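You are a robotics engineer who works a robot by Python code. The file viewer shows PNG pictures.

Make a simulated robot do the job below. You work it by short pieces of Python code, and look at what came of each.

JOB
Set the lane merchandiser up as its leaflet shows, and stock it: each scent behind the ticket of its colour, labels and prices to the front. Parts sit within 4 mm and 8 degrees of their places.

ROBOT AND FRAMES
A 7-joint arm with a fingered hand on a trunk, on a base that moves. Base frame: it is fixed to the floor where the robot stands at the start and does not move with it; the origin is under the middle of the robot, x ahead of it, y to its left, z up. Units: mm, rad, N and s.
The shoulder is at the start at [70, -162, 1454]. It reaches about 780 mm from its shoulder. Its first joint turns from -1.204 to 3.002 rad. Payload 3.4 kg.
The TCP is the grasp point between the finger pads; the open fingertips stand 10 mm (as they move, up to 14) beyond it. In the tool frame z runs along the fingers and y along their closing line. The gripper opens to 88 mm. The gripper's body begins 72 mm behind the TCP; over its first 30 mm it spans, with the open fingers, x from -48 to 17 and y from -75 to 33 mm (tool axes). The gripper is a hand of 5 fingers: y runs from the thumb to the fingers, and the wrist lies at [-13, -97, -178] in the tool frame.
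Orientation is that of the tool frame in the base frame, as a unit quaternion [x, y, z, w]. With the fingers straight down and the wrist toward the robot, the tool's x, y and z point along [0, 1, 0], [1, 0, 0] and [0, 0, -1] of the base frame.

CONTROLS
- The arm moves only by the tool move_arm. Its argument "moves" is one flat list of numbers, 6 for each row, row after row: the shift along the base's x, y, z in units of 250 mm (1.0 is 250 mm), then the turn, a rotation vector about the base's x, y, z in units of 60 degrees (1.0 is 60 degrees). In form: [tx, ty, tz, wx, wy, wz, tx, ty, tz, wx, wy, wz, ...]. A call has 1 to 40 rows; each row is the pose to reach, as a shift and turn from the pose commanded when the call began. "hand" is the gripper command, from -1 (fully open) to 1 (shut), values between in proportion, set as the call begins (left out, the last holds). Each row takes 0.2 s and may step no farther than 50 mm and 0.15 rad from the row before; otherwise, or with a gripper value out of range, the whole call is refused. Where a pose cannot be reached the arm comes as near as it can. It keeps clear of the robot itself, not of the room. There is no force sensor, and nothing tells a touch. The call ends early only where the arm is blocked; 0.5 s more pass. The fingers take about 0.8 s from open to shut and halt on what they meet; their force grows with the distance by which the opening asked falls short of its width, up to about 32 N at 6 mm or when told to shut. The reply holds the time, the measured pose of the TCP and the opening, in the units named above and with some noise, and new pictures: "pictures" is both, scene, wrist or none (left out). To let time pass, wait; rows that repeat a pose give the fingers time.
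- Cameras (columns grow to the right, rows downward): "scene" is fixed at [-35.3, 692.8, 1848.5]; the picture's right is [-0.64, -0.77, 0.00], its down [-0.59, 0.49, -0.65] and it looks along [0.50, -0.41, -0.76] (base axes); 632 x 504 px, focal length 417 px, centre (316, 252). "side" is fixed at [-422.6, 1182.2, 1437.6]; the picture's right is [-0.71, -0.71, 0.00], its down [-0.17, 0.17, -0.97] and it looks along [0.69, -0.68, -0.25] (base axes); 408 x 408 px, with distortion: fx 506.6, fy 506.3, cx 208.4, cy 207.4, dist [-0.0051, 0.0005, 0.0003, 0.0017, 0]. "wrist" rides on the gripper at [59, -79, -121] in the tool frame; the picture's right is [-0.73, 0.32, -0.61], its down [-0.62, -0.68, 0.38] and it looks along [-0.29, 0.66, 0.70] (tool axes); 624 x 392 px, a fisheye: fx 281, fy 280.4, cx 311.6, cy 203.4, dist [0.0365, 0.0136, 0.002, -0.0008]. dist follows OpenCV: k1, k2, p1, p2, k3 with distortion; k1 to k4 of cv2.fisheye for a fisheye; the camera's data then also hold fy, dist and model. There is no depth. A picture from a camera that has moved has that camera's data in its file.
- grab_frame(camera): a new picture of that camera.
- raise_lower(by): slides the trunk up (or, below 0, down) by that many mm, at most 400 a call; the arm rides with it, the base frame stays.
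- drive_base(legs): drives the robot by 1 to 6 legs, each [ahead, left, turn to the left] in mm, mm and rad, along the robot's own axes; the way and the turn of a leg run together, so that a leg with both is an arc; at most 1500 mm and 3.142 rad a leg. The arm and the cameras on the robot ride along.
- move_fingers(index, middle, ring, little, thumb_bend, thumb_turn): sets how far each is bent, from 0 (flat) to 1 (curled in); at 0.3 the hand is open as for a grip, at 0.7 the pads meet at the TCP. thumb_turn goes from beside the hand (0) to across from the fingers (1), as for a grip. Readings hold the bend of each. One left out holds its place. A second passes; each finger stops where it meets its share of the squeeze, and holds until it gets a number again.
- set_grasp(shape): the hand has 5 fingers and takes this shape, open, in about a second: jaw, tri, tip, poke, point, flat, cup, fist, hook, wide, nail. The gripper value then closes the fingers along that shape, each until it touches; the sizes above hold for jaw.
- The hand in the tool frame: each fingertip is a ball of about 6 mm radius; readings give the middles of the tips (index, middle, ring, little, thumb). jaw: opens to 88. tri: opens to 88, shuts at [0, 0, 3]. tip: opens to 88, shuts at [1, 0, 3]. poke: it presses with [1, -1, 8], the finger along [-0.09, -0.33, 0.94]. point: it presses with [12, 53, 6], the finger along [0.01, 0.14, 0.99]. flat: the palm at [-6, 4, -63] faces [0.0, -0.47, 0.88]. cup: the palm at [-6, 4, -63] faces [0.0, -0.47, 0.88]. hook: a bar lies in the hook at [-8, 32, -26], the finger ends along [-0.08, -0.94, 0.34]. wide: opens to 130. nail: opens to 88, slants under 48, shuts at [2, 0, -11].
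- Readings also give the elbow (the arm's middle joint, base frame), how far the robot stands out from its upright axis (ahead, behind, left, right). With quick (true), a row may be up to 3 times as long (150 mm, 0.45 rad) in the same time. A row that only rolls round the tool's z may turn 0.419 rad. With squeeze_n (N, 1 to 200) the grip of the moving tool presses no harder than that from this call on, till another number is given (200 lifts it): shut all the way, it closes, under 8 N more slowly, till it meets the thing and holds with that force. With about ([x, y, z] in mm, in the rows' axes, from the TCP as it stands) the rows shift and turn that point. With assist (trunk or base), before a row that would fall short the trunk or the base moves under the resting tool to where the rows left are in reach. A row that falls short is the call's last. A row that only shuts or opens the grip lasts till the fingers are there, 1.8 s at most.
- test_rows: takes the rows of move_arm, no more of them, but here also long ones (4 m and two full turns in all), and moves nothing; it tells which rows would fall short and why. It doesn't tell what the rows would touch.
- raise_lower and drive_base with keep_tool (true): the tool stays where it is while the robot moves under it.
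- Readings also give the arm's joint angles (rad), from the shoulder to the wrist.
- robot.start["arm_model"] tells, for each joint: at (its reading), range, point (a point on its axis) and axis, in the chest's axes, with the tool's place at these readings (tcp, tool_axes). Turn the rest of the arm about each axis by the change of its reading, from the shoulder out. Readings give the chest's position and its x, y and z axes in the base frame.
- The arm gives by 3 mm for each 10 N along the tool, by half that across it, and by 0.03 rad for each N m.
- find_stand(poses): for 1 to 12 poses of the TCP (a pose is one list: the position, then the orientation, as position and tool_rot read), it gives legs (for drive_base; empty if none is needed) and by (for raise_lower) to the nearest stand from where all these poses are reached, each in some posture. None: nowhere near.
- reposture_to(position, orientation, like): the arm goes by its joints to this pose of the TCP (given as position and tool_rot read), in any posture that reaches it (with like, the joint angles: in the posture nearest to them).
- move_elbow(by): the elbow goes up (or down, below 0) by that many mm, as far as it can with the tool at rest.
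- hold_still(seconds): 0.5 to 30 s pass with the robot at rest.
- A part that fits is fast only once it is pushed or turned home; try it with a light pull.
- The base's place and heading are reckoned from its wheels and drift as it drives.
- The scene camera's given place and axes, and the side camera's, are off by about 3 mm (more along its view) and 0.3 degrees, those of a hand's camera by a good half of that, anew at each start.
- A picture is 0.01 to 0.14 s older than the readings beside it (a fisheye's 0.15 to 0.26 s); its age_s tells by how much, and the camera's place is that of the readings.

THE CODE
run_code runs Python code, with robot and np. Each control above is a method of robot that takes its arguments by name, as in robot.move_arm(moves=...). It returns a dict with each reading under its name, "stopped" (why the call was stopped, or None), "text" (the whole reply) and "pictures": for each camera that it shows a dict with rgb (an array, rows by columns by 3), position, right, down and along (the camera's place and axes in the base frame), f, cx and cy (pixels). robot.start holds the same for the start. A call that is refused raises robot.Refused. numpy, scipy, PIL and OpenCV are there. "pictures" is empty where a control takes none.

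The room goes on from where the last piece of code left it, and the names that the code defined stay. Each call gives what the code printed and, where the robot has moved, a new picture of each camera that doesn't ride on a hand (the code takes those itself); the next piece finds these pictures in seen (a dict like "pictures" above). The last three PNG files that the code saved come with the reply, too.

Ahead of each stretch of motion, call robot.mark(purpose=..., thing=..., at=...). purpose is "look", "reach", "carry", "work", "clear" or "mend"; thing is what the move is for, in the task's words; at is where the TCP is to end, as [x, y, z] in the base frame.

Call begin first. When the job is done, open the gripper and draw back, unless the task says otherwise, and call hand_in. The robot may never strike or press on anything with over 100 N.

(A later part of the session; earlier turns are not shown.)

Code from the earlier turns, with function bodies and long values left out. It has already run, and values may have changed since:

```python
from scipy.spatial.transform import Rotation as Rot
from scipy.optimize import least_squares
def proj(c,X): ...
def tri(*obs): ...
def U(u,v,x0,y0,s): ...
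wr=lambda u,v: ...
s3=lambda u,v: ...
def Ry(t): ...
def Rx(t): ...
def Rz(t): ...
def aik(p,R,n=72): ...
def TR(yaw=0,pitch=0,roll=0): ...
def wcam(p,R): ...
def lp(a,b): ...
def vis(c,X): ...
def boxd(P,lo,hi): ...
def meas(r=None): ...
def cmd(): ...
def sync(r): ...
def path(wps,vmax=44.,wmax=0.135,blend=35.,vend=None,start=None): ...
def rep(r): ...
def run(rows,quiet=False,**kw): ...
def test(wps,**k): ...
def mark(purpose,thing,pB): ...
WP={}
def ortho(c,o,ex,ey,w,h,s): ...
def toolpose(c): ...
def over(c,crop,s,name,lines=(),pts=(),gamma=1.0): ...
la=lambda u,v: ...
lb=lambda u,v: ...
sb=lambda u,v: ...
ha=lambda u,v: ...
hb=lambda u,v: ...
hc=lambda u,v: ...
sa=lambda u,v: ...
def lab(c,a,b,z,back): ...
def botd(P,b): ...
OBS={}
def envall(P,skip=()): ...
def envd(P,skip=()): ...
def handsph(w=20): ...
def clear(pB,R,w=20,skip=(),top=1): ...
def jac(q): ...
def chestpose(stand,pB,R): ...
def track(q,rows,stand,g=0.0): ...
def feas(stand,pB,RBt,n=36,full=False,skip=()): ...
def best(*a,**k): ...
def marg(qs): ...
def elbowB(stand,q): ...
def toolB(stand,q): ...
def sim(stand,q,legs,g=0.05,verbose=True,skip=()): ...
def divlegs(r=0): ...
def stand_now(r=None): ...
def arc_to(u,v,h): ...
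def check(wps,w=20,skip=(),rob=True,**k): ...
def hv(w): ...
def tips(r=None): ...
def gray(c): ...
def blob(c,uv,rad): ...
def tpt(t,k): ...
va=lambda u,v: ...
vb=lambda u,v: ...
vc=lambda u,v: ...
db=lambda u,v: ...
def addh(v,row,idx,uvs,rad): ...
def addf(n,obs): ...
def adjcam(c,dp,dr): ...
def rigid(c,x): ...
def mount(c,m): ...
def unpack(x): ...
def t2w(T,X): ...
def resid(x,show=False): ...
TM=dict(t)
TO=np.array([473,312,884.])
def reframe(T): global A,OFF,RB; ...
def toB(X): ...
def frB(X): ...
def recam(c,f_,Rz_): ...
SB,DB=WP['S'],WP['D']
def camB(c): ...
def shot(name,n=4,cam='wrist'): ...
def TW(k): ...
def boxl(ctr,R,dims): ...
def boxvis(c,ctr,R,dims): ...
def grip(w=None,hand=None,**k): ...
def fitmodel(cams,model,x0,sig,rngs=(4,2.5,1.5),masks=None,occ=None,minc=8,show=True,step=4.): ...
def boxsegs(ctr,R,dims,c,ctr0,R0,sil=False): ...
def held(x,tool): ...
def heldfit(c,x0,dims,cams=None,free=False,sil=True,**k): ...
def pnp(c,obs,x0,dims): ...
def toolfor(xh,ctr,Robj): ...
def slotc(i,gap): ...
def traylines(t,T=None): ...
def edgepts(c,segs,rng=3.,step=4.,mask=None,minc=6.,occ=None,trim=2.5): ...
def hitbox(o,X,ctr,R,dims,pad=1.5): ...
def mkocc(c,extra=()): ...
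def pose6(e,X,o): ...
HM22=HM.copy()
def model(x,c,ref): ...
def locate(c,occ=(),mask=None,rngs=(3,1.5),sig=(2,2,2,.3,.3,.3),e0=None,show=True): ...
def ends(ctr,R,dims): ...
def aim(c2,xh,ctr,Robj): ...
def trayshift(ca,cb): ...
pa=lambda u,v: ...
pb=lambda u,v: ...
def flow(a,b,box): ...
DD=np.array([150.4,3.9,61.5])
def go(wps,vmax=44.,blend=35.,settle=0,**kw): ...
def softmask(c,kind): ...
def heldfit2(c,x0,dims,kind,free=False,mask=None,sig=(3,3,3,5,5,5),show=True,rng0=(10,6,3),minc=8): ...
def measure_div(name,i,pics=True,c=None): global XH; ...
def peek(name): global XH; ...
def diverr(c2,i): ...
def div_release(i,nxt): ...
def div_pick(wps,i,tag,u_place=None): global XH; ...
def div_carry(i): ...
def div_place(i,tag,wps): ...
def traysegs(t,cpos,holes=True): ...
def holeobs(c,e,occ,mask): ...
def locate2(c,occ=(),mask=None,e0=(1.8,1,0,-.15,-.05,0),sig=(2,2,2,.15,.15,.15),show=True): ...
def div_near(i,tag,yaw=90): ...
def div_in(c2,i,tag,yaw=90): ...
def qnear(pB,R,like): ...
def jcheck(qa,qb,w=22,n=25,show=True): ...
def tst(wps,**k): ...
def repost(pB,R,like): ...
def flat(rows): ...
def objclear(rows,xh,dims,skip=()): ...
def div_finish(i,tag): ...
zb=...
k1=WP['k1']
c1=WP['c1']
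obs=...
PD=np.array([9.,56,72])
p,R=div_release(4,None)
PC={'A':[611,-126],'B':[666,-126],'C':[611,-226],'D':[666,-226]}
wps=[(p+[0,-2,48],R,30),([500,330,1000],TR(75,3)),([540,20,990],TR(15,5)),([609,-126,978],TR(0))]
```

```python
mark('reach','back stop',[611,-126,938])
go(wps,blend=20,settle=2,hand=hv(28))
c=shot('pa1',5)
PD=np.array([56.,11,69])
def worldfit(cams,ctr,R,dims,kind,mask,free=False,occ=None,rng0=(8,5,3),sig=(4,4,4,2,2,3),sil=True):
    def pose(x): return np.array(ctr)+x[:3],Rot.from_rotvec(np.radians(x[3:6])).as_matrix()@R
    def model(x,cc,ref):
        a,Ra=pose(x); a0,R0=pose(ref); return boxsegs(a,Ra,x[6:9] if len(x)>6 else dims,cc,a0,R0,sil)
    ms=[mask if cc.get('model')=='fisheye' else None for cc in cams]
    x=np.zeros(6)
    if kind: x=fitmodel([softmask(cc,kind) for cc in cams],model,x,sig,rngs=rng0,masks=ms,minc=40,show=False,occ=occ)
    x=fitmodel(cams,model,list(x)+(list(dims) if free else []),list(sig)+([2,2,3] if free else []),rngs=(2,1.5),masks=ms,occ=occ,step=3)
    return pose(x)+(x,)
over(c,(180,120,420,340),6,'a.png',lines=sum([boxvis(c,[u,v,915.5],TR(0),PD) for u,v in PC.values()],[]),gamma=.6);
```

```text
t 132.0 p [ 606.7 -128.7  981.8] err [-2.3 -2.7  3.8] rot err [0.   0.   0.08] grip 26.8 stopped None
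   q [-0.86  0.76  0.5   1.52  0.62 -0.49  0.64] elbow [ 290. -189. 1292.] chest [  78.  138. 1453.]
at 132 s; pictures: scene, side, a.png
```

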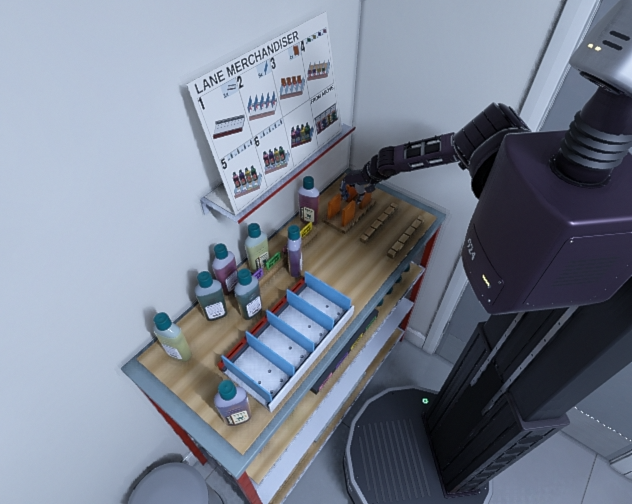

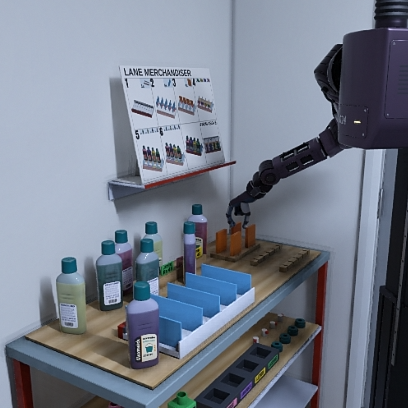

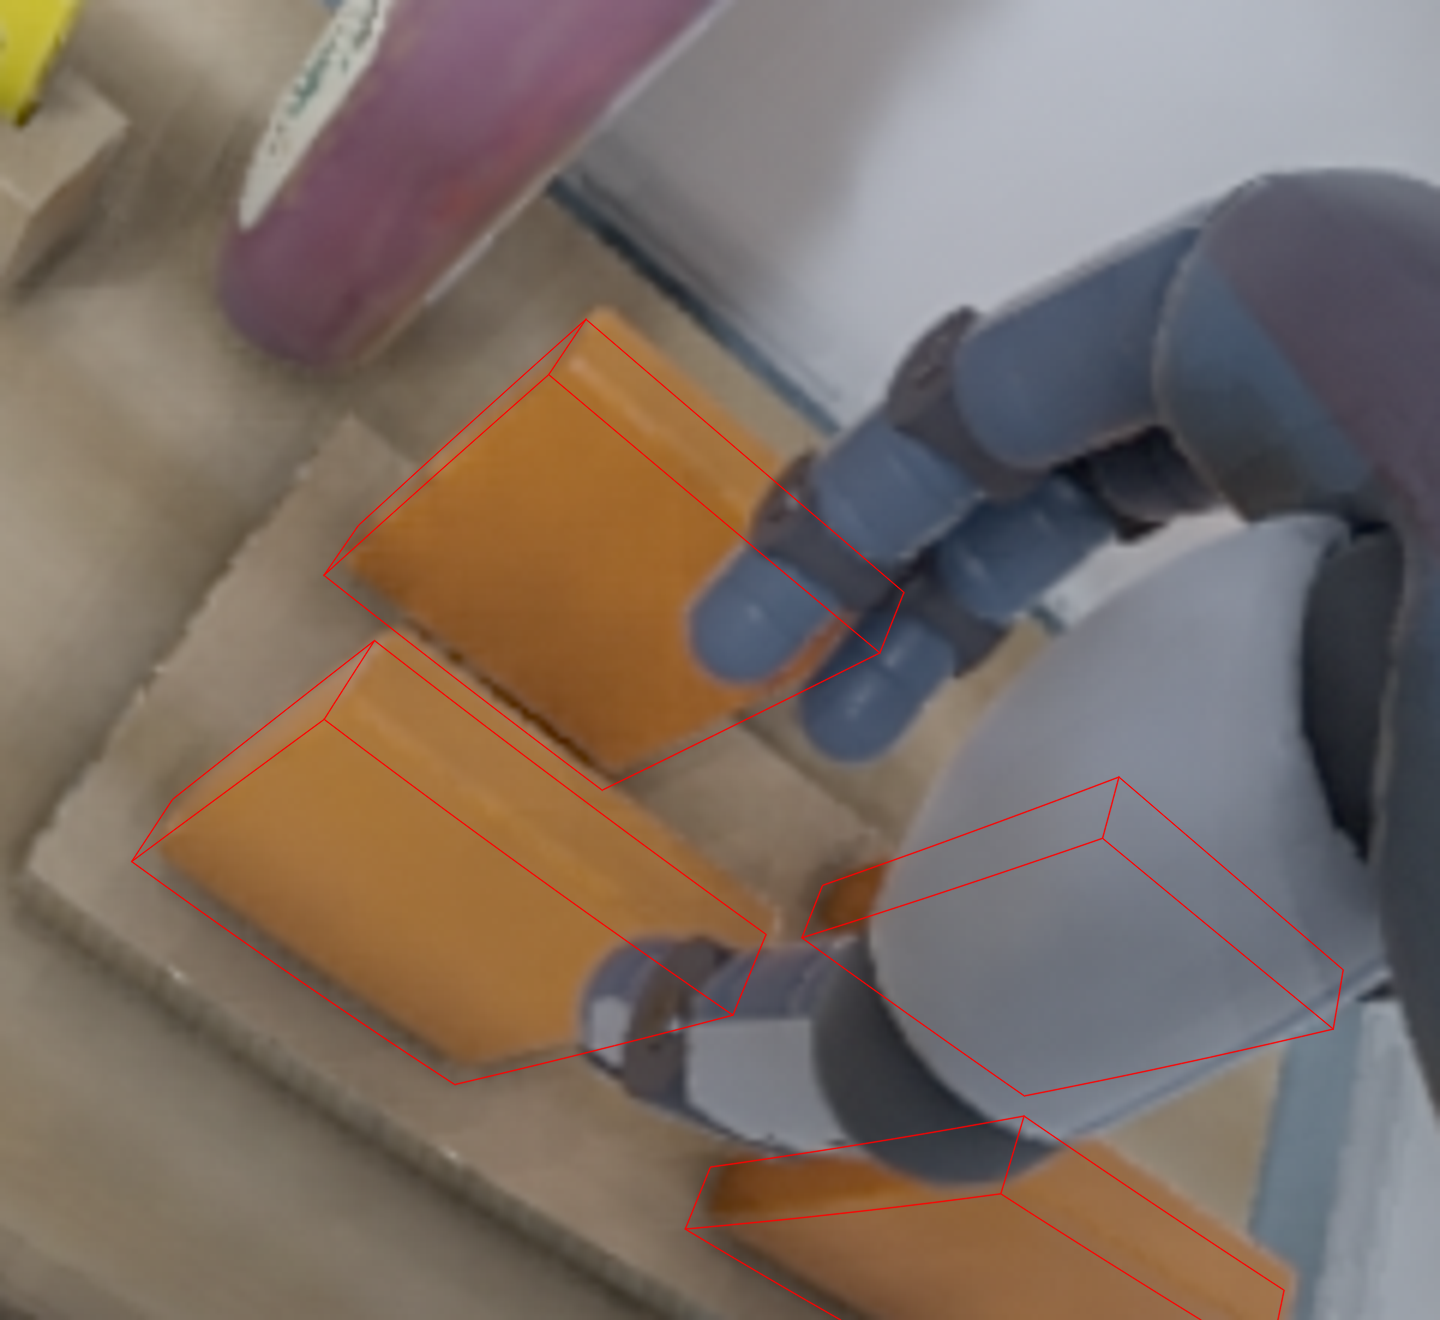

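```python
ctr,R,x=worldfit([c],[614,-126,917],TR(0),PD,None,HM22,free=True,sig=(4,4,1.5,1,1,2)); print(ctr,x)
def pnpw(c,obs,ctr,R,dims,sig=(4,4,2,1,1,2)):
    def f(x):
        Ra=Rot.from_rotvec(np.radians(x[3:6])).as_matrix()@R
        return np.concatenate([(proj(c,ctr+x[:3]+Ra@(np.array(s)*x[6:9]/2))-uv)/.5 for s,uv in obs]+[x[:6]/sig,(x[6:]-dims)/2])
    s=least_squares(f,np.r_[np.zeros(6),dims]); print('   pnp',ctr+s.x[:3],s.x[3:],np.abs(s.fun[:-9]).max().round(2)); return s.x
pz=lambda u,v:U(u,v,180,120,6)
x=pnpw(c,[((1,1,-1),pz(388,630)),((1,-1,-1),pz(342,702)),((1,-1,1),pz(156,850)),((-1,-1,1),pz(468,1066)),((-1,1,-1),pz(782,915))],np.array([614,-126,917.]),TR(0),PD)
x2=pnpw(c,[((1,1,-1),pz(603,303)),((1,-1,-1),pz(566,362)),((1,-1,1),pz(345,560)),((-1,-1,1),pz(615,772))],np.array([669,-126,917.]),TR(0),PD)
print(c['tool'][0]-cmd()[0])
```

```text
fit n [63] med|r| [0.06] sd [0.7  0.44 1.44 0.28 0.76 0.29 0.55 0.68 1.95]
[ 613.8  -126.48  916.93] [-0.2  -0.48 -0.07 -0.2  -0.06  0.02 55.14 10.55 69.6 ]
   pnp [ 613.27 -126.51  916.98] [-0.87 -0.7   0.35 54.98 10.18 70.  ] 1.1
   pnp [ 669.47 -126.5   916.53] [-0.27 -0.33 -0.18 55.03 11.54 68.07] 0.44
[-1.6  -3.39  2.88]
at 132 s; pictures: none, as the robot has not moved
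```

```python
PD=np.array([55.,10.2,70])
go([([614.5,-124.5,965],TR(0)),([614.5,-124.5,938],None,20)],blend=5)
grip(hand=1,squeeze_n=7)
mark('carry','back stop',[473,429,940])
p,R=cmd(); go([(p+[0,0,18],R,10),(p+[-25,8,42],R)],blend=5,settle=1); tips()
c=shot('pa2',5); XP=heldfit2(c,[0,0,22,0,0,0],PD,'orange'); print(XP); ctr,R=held(XP,c['tool'])
over(c,(200,180,380,340),7,'a.png',lines=[[a,b] for a,b in boxsegs(ctr,R,PD,c,ctr,R,False)],gamma=.6);
shot('pa2d',5,'side'); over(WP['pa2d'],(210,190,275,270),12,'b.png',gamma=.7);
```

```text
t 133.6 p [ 614.4 -126.4  939.5] err [-0.1 -1.9  1.5] rot err [0.   0.   0.08] grip 26.8 stopped None
   q [-0.71  0.75  0.37  1.34  0.61 -0.4   0.59] elbow [ 301. -165. 1270.] chest [  78.  138. 1453.]
   tips [[7.0, 11.0, 2.9], [-6.7, 9.1, 4.4], [-21.2, -6.0, -47.2], [-30.7, -6.6, -52.2], [-0.1, -13.8, 2.0]] bend [0.67, 0.67, 0.95, 0.96, 0.63, 1.0] w 11.8
t 136.3 p [ 590.1 -116.8  980.6] err [ 0.6 -0.3  0.6] rot err [0.   0.   0.08] grip 9.2 stopped None
   q [-0.87  0.69  0.53  1.61  0.54 -0.55  0.65] elbow [ 268. -184. 1285.] chest [  78.  138. 1453.]
   tips [[6.4, 9.2, 4.1], [-7.0, 9.1, 3.2], [-20.3, -5.4, -52.7], [-30.5, -5.1, -58.2], [-0.5, -10.3, 2.5]] bend [0.67, 0.67, 1.0, 1.0, 0.65, 1.0] w 9.2
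   fit n [65] med|r| [0.11] sd [0.14 0.28 0.58 0.27 0.14 0.24]
[-0.26 -1.36 22.21  0.35 -1.75 -0.39]
at 136 s; pictures: scene, side, a.png, b.png
```

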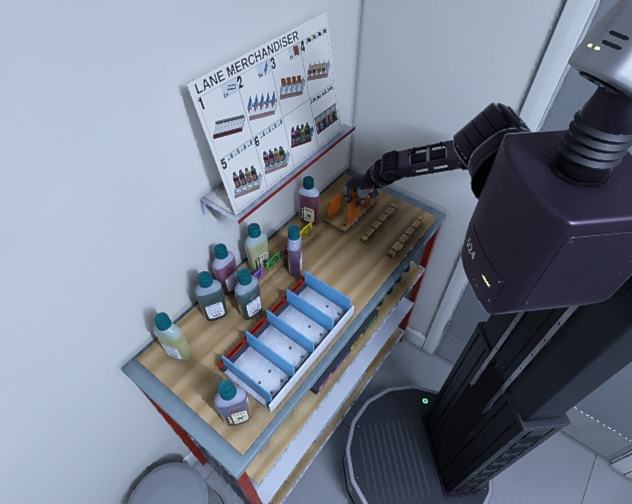

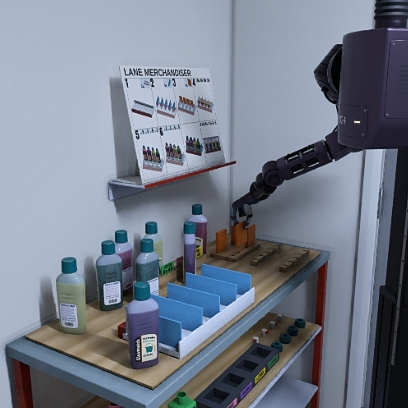

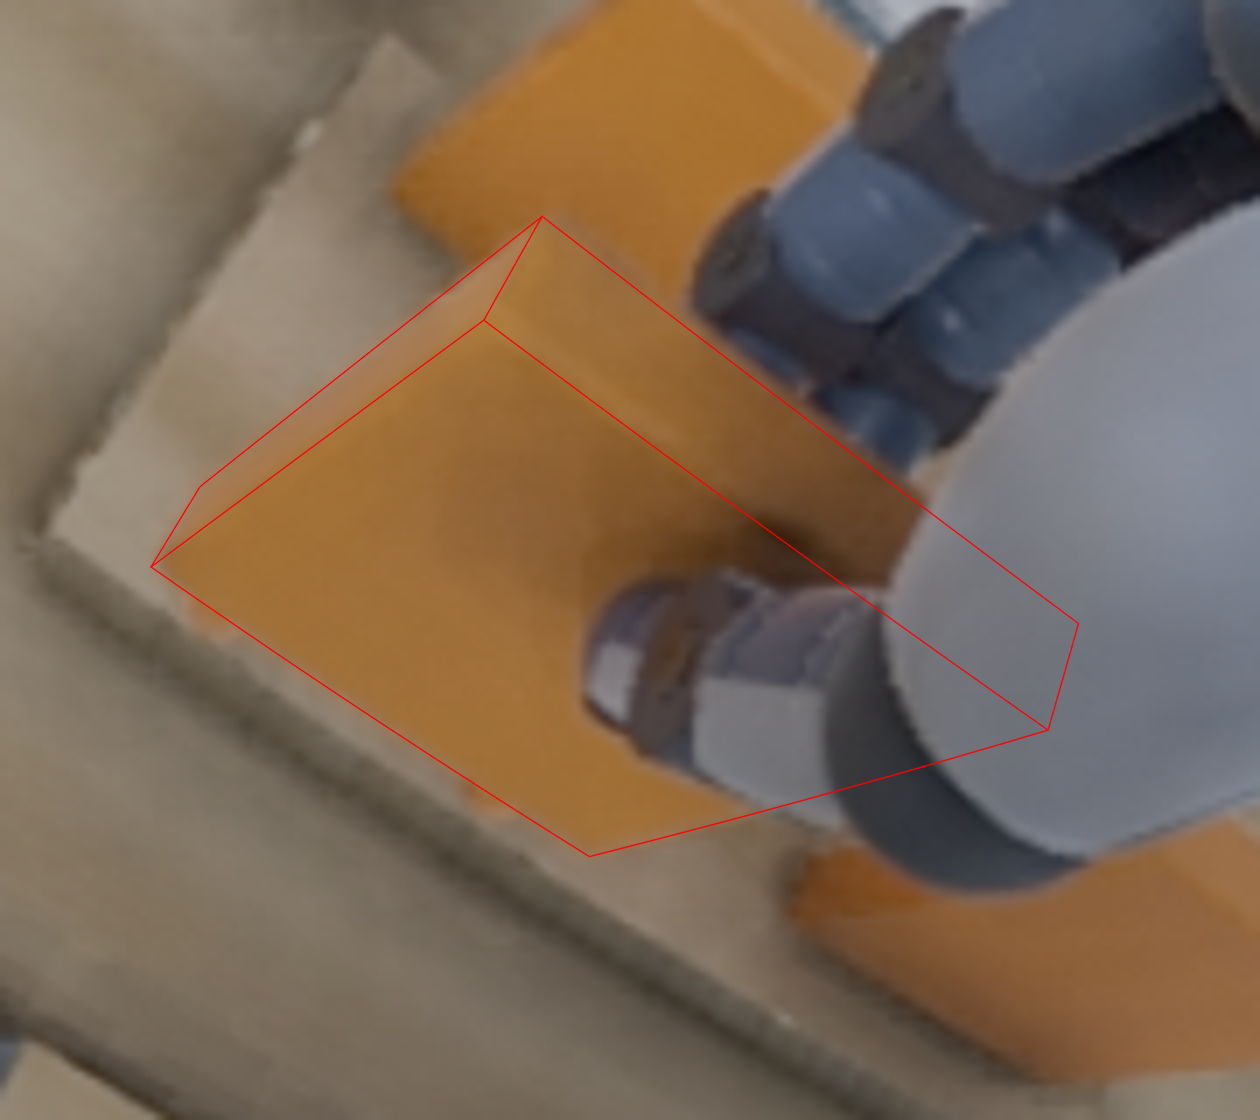

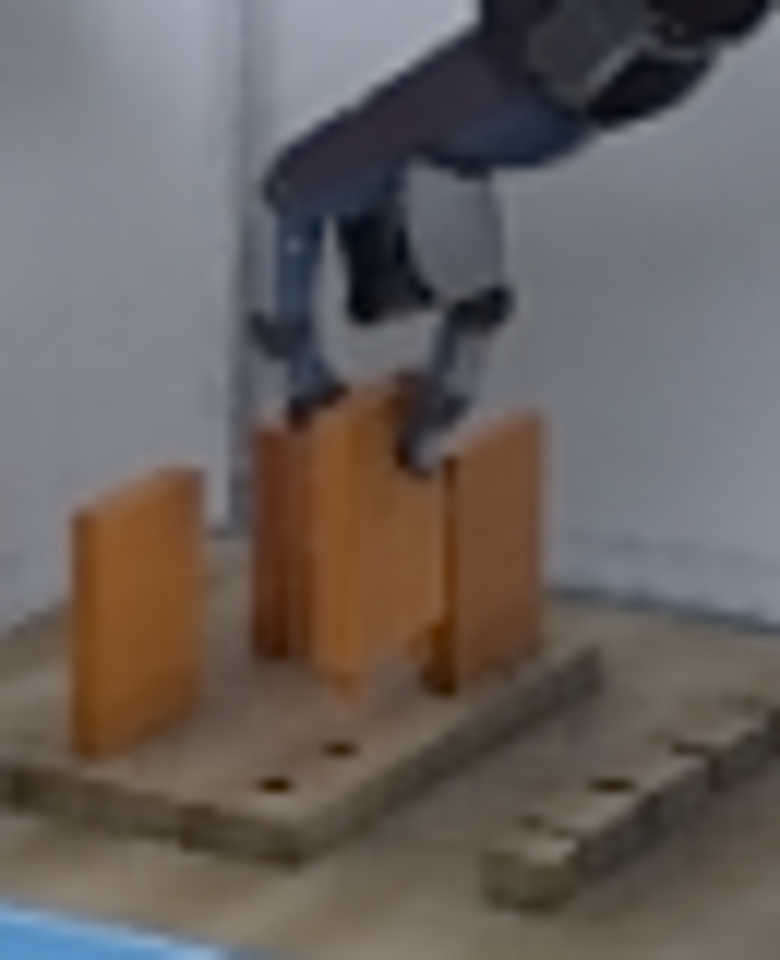

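```python
OBS.pop('pA'); PEG=10.
def lanev(i): return TO[1]+(i-1.5)*TM['P']
def pushc(i,gap): return np.array([TO[0],lanev(i),TO[2]+gap+PD[2]/2])
def push_carry(i,xh):
    pt,Rt=toolfor(xh,pushc(i,PEG+12),TR(0)); pt=pt+[2,.5,1]; p,R=cmd()
    return [([545,max(p[1]+70,-60),1012],TR(0,8)),([500,110,1036],TR(0,12)),([482,pt[1]-45,1036],TR(0,8)),([478,pt[1],1026],TR(0,3)),(pt+[0,0,25],Rt),(pt,Rt,20)]
wps=push_carry(2,XP); check(wps,w=10,blend=14)
print(objclear(path(wps,blend=14),XP+[0,0,5,0,0,0],PD+[0,0,10]))
```

```text
rows 16 marg 0.1 j 2 q2min -0.3 qend [-0.03 -0.25 -0.05  1.65 -0.72 -1.17  0.9 ] hand (16.1, 'd2') arm 180
   every row is in reach
(9.0, 'd3')
at 136 s; pictures: scene, side
```

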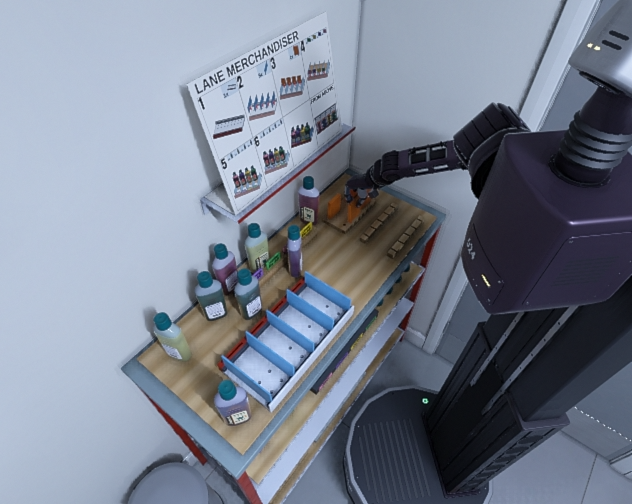

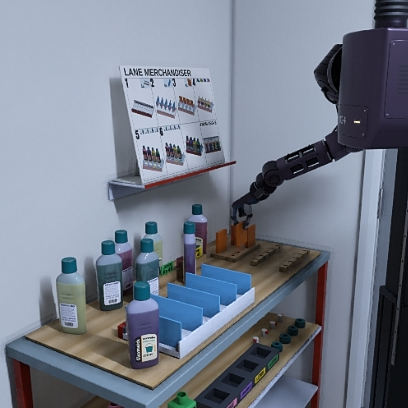

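```python
def dense(rows,start=None,n=4):
    s=start or cmd(); out=[]
    for r in rows:
        rv=Rot.from_matrix(r[1]@s[1].T).as_rotvec()
        for t_ in np.arange(1,n+1)/n: out.append((s[0]+(r[0]-s[0])*t_,Rot.from_rotvec(rv*t_).as_matrix()@s[1]))
        s=r
    return out
def push_carry(i,xh):
    pt,Rt=toolfor(xh,pushc(i,PEG+12),TR(0)); pt=pt+[2,0,1]; p,R=cmd()
    return [([545,max(p[1]+70,-60),1012],TR(0,8)),([500,min(110,pt[1]-110),1036],TR(0,12)),([482,pt[1]-40,1036],TR(0,8)),([478,pt[1],1030],TR(0,3),25),(pt+[0,0,25],Rt,25),(pt,Rt,20)]
wps=push_carry(2,XP); print(objclear(dense(path(wps,blend=12)),XP+[0,0,5,0,0,0],PD+[0,0,10]))
go(wps,blend=12,settle=2); tips()
c=shot('pa3',6); shot('pa3s',8,'scene'); shot('pa3d',8,'side')
XP=heldfit2(c,XP,PD,'orange'); print(XP,heldfit2(c,XP,PD,'orange',free=True))
c2=locate2(c,[held(XP,c['tool'])+(PD+[0,0,20],)]); WP['pa3L']=c2; ctr,R=held(XP,c2['tool']); print(ctr-pushc(2,0),c2['tool'][0]-cmd()[0])
over(c2,(0,60,420,392),3.6,'a.png',lines=[[a,b] for a,b in boxsegs(ctr,R,PD,c,ctr,R,False)]+traylines(TM),gamma=.7);
over(WP['pa3d'],(165,260,215,345),12,'b.png',lines=boxvis(DB,ctr,R,PD),gamma=.7);
over(WP['pa3s'],(250,310,310,375),14,'c.png',lines=boxvis(SB,ctr,R,PD),gamma=.7);
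```

```text
(8.6, 'd2')
t 141.1 p [473.5 349.8 965.1] err [-2.7 -0.9  0.8] rot err [0.1  0.08 0.23] grip 8.8 stopped None
   q [-0.   -0.01 -0.3   1.67 -0.57 -1.34  1.12] elbow [ 250.  102. 1146.] chest [  78.  141. 1454.]
   tips [[6.8, 8.1, 3.4], [-8.3, 9.4, 2.7], [-20.6, -3.8, -54.7], [-30.4, -3.9, -59.9], [0.1, -12.0, 1.2]] bend [0.68, 0.68, 1.0, 1.0, 0.65, 1.0] w 8.8
   fit n [52] med|r| [0.1] sd [0.25 0.5  0.88 0.31 0.26 0.31]
   fit n [52] med|r| [0.1] sd [0.4  0.88 1.16 2.21 0.83 0.41 0.01 0.49 4.32]
[-6.75  5.09 33.12  3.1  -1.71  0.34] [-6.58  4.51 32.78  0.61 -2.59  0.69 55.   10.2  74.53]
   holes 8 rms 0.27 [ 0.64 -1.54 -1.19 -0.15 -0.03 -0.04]
   fit n [220] med|r| [0.17] sd [0.3  0.37 0.33 0.09 0.1  0.04]
   tray seen off by [-0.31 -2.11 -1.46 -0.04 -0.32  0.04]
[ 6.2  -5.24 13.43] [-1.99  0.84  1.56]
at 141 s; pictures: scene, side, a.png, b.png, c.png
```

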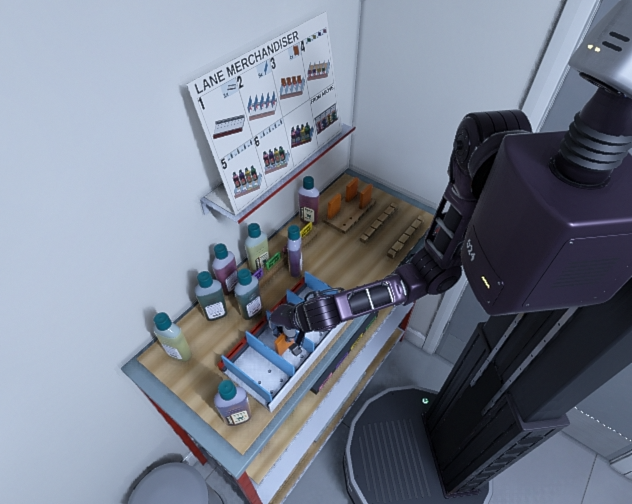

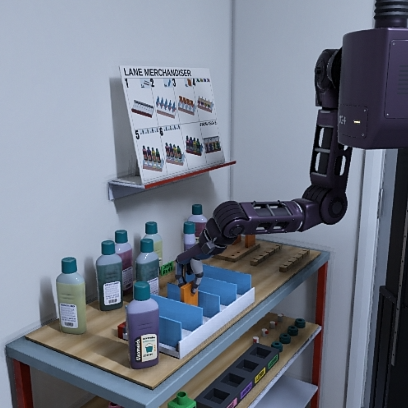

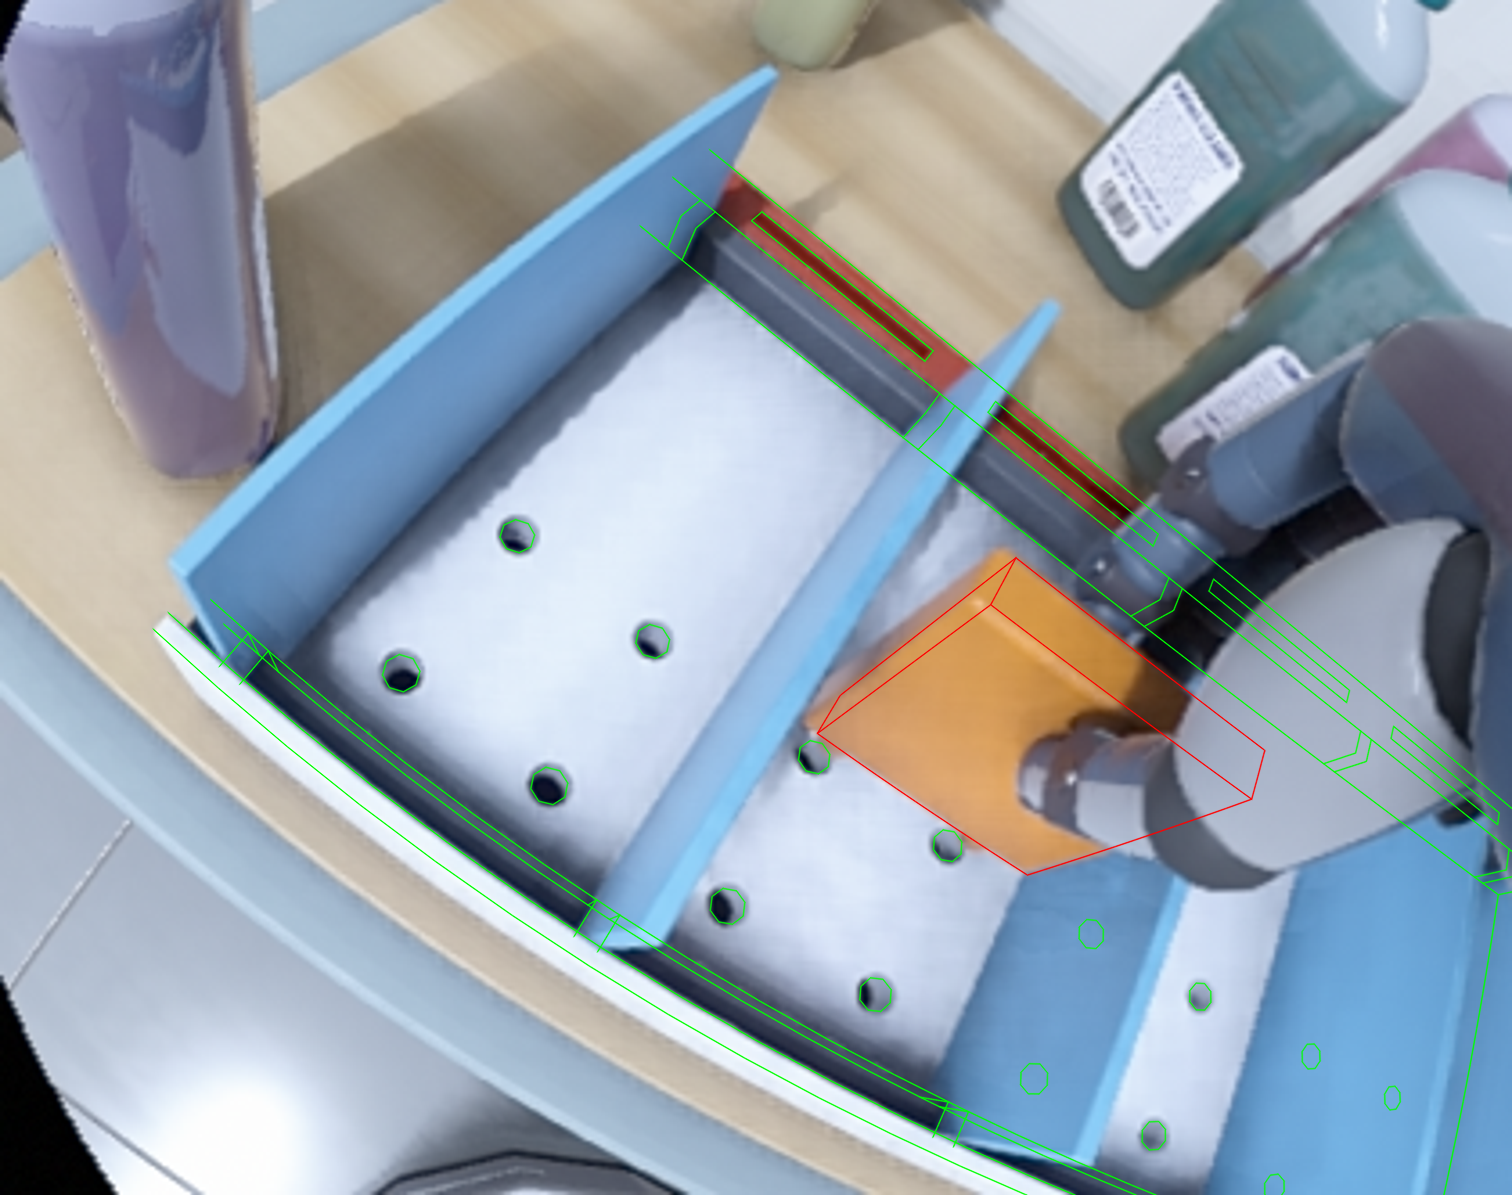

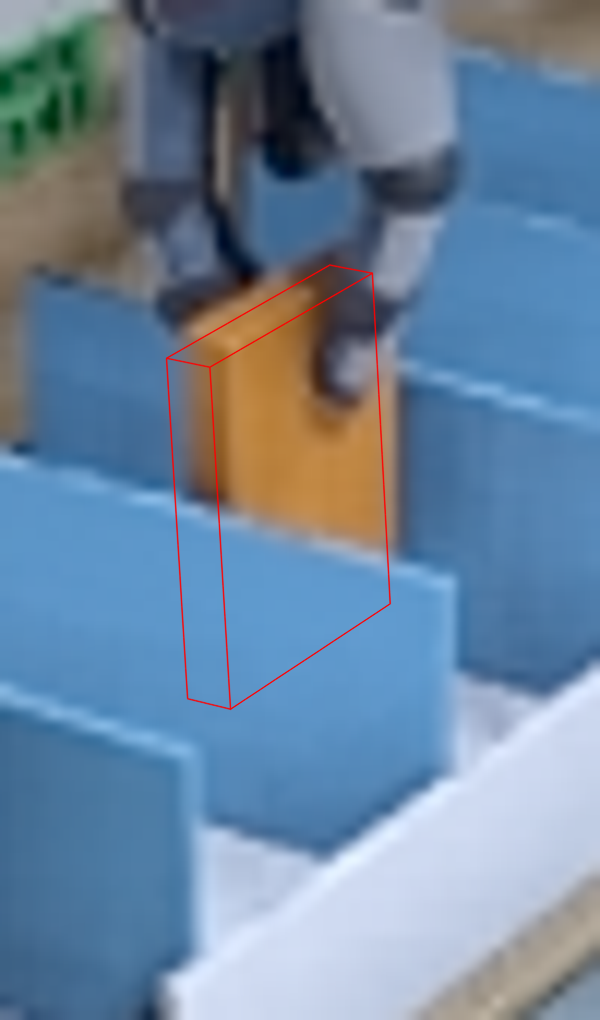

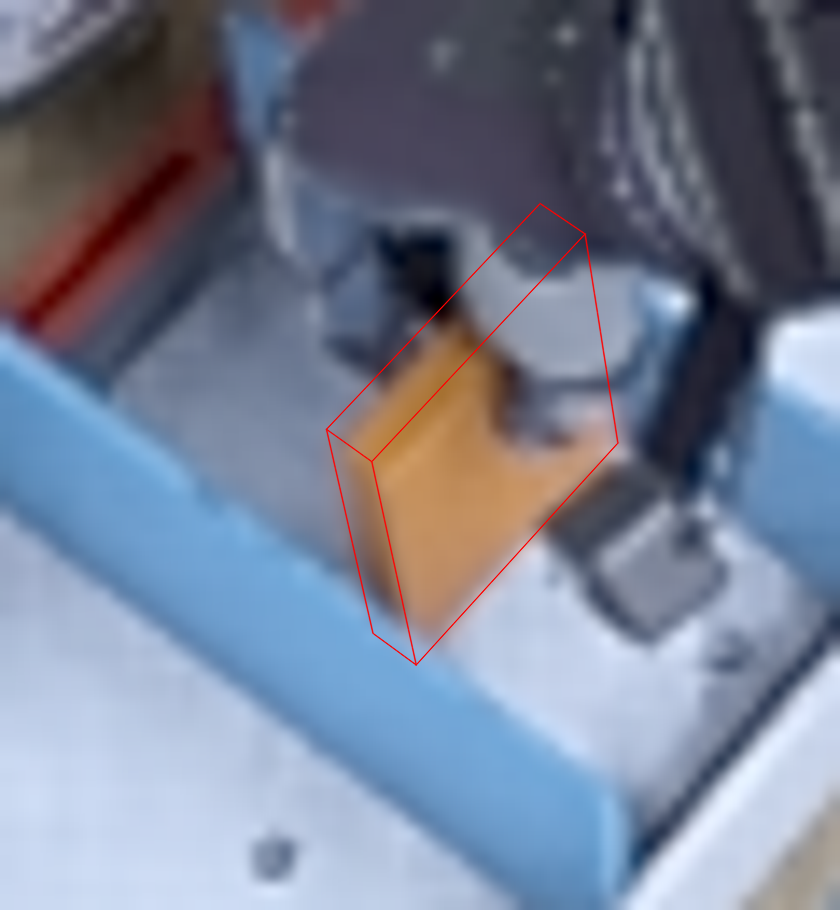

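```python
_sm=softmask
def softmask(c,kind):
    if kind!='orange': return _sm(c,kind)
    I=c['rgb']; R_,G_,B_=I[...,0],I[...,1],I[...,2]; s=I.sum(2)+30; sg=lambda x:1/(1+np.exp(-np.clip(x,-30,30)))
    m=sg(((R_-B_)/s-.06)/.02)*sg(((R_-G_)/s-.03)/.012)
    d={k:v for k,v in c.items() if k!='g'}; d['rgb']=np.repeat(m[...,None]*150,3,2); return d
XP=heldfit2(c,[-.26,-1.36,22.21,.35,-1.75,-.39],PD,'orange',rng0=(5,3),sig=(1.5,1,1.5,3,3,3)); print(XP)
ctr,R=held(XP,c2['tool']); print(ctr-pushc(2,0))
over(c2,(210,140,360,260),9,'a.png',lines=[[a,b] for a,b in boxsegs(ctr,R,PD,c,ctr,R,False)],gamma=.8);
over(WP['pa3d'],(170,272,210,312),22,'b.png',lines=boxvis(DB,ctr,R,PD)+boxvis(DB,slotc(3,0),np.eye(3),DD),gamma=.8);
over(WP['pa3s'],(265,325,305,368),22,'c.png',lines=boxvis(SB,ctr,R,PD)+boxvis(SB,slotc(3,0),np.eye(3),DD),gamma=.8);
```

```text
fit n [65] med|r| [0.08] sd [0.17 0.33 0.62 0.19 0.15 0.3 ]
[-0.59 -1.49 22.06 -0.42 -1.72  0.24]
[-0.33  0.57 24.71]
at 141 s; pictures: a.png, b.png, c.png
```

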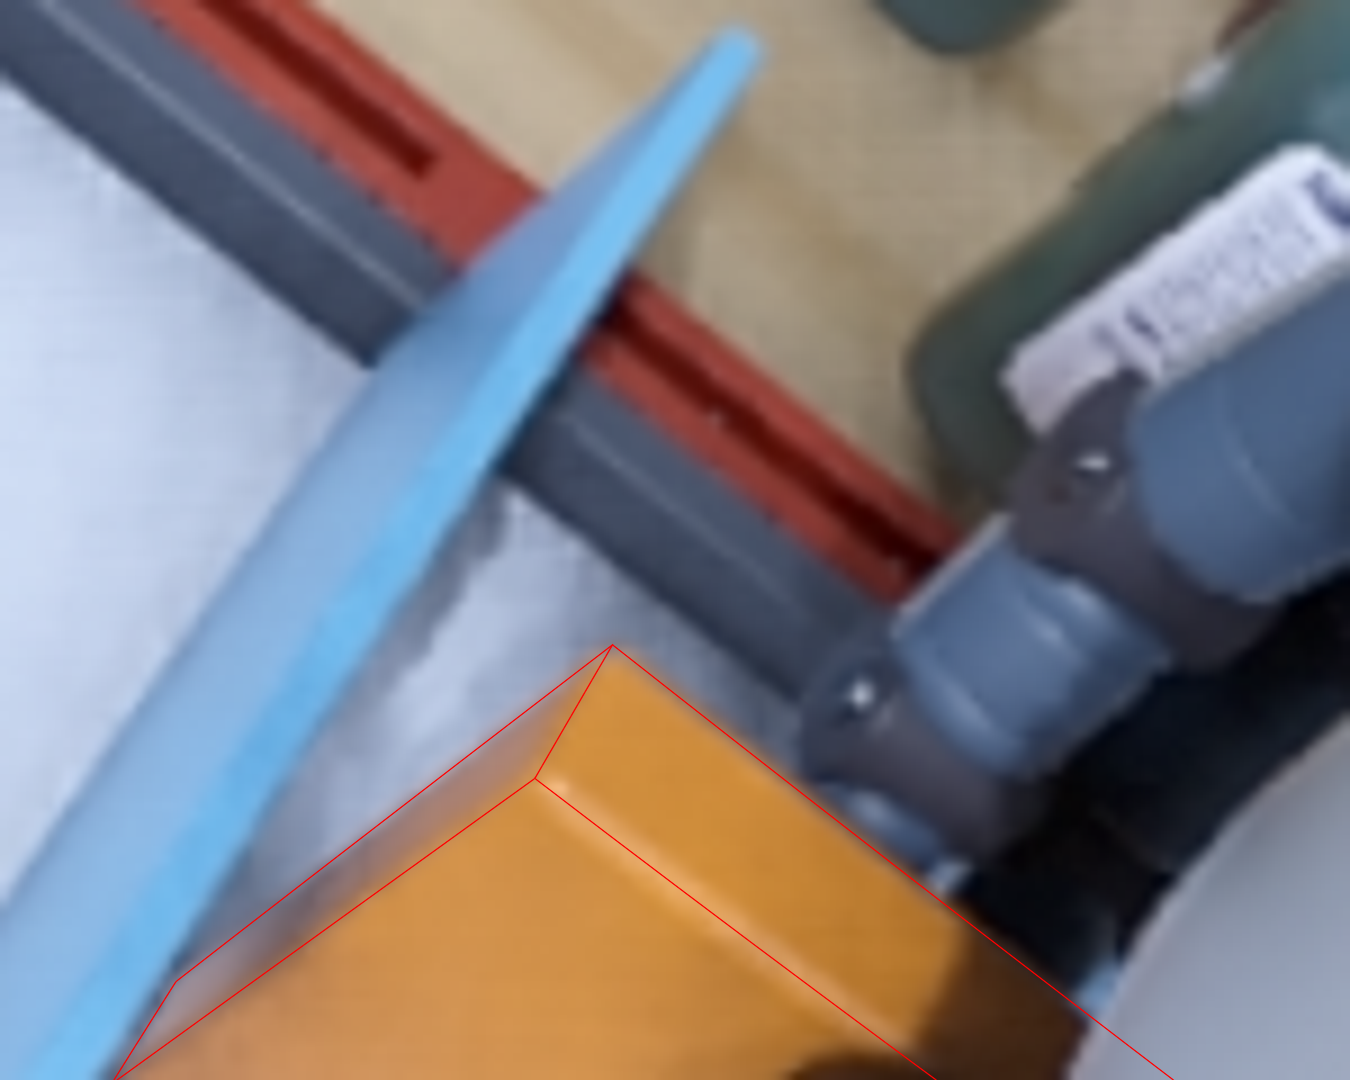

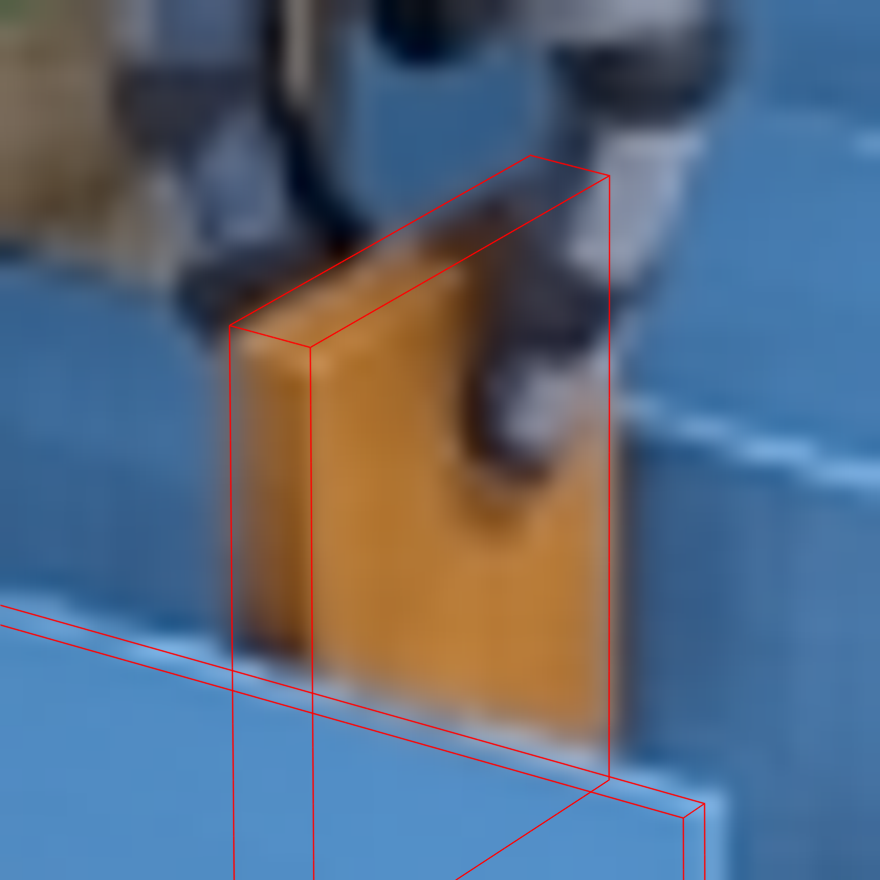

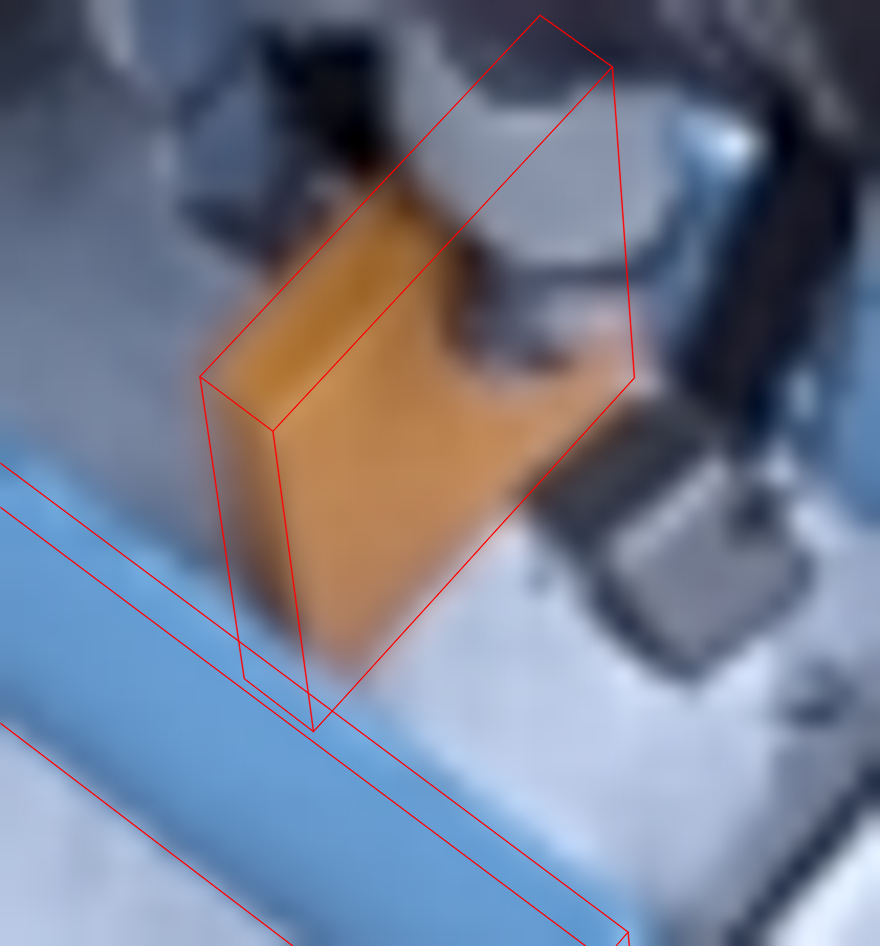

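```python
PD=np.array([56.1,10.3,71.4]); XP=np.array([-1.7,0,24.9,-.42,-1.72,.24])
print(heldfit2(c,XP,PD,'orange',rng0=(3,),sig=(1.5,1,1.5,3,3,3),free=True))
def pegs(c2):
    ctr,R=held(XP,c2['tool']); return sorted([ctr+R@np.array([s*TM['hs'],0,PD[2]/2+PEG]) for s in (1,-1)],key=lambda p:p[1])
def measure_push(name,i,pics=True,c=None):
    global XP
    c=c or shot(name,6); XP=heldfit2(c,XP,PD,'orange',rng0=(5,3),sig=(1.5,.7,1.5,3,3,3))
    c2=locate2(c,[held(XP+[0,0,5,0,0,0],c['tool'])+(PD+[0,0,10],)],e0=(1,-1,-.5,-.15,-.05,0),show=False); WP[name+'L']=c2
    e=[a-TW(('hole',0,2*i+j)) for j,a in enumerate(pegs(c2))]; ctr,R=held(XP,c2['tool']); c2['err']=np.array(e)
    print('   XP',XP,'| pegs',e[0],e[1],'lean',np.degrees(np.arcsin(R[:2,2])).round(2),'| e',c2['e'],'tool-cmd',c2['tool'][0]-c['cmd'][0])
    if pics:
        L=[[a,b] for a,b in boxsegs(ctr,R,PD,c2,ctr,R,False)]+[([a+3.5*np.array([np.cos(t),np.sin(t),0]) for t in np.linspace(0,6.29,12)],(255,255,0)) for a in pegs(c2)]
        over(c2,(180,180,370,330),6,'a.png',lines=L+traylines(TM),gamma=.8)
    return c2
c2=measure_push('pa3',2,False,c)
pt,Rt=aim(c2,XP,pushc(2,PEG+4),TR(0)); print(pt-cmd()[0])
go([(pt+[0,0,4],Rt,6),(pt,Rt,5)],blend=2,settle=2,quiet=True)
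c2=measure_push('pa4',2)
```

```text
fit n [64] med|r| [0.06] sd [0.27 0.53 0.84 0.86 0.36 0.32 0.01 0.6  1.8 ]
[-2.19  0.93 26.15  0.01 -1.42  0.12 56.1  11.36 69.61]
   fit n [65] med|r| [0.08] sd [0.17 0.34 0.63 0.19 0.16 0.29]
   XP [-1.73  0.05 24.89 -0.33 -1.71  0.23] | pegs [ 1.19 -0.31 11.08] [ 1.47 -0.31 11.22] lean [0.15 0.23] | e [-0.33 -2.09 -1.48 -0.05 -0.32  0.04] tool-cmd [-1.99  0.84  1.56]
[-1.15  0.59 -7.15]
   fit n [53] med|r| [0.19] sd [0.23 0.39 0.7  0.24 0.25 0.31]
   XP [-5.31  4.53 31.53  2.62 -5.1   0.22] | pegs [ 2.79 -4.86 -2.32] [ 2.98 -4.92 -4.33] lean [-2.79 -3.17] | e [ 0.11 -2.2  -0.31  0.01 -0.33 -0.  ] tool-cmd [-1.38  1.75  0.89]
at 142 s; pictures: scene, side, a.png
```

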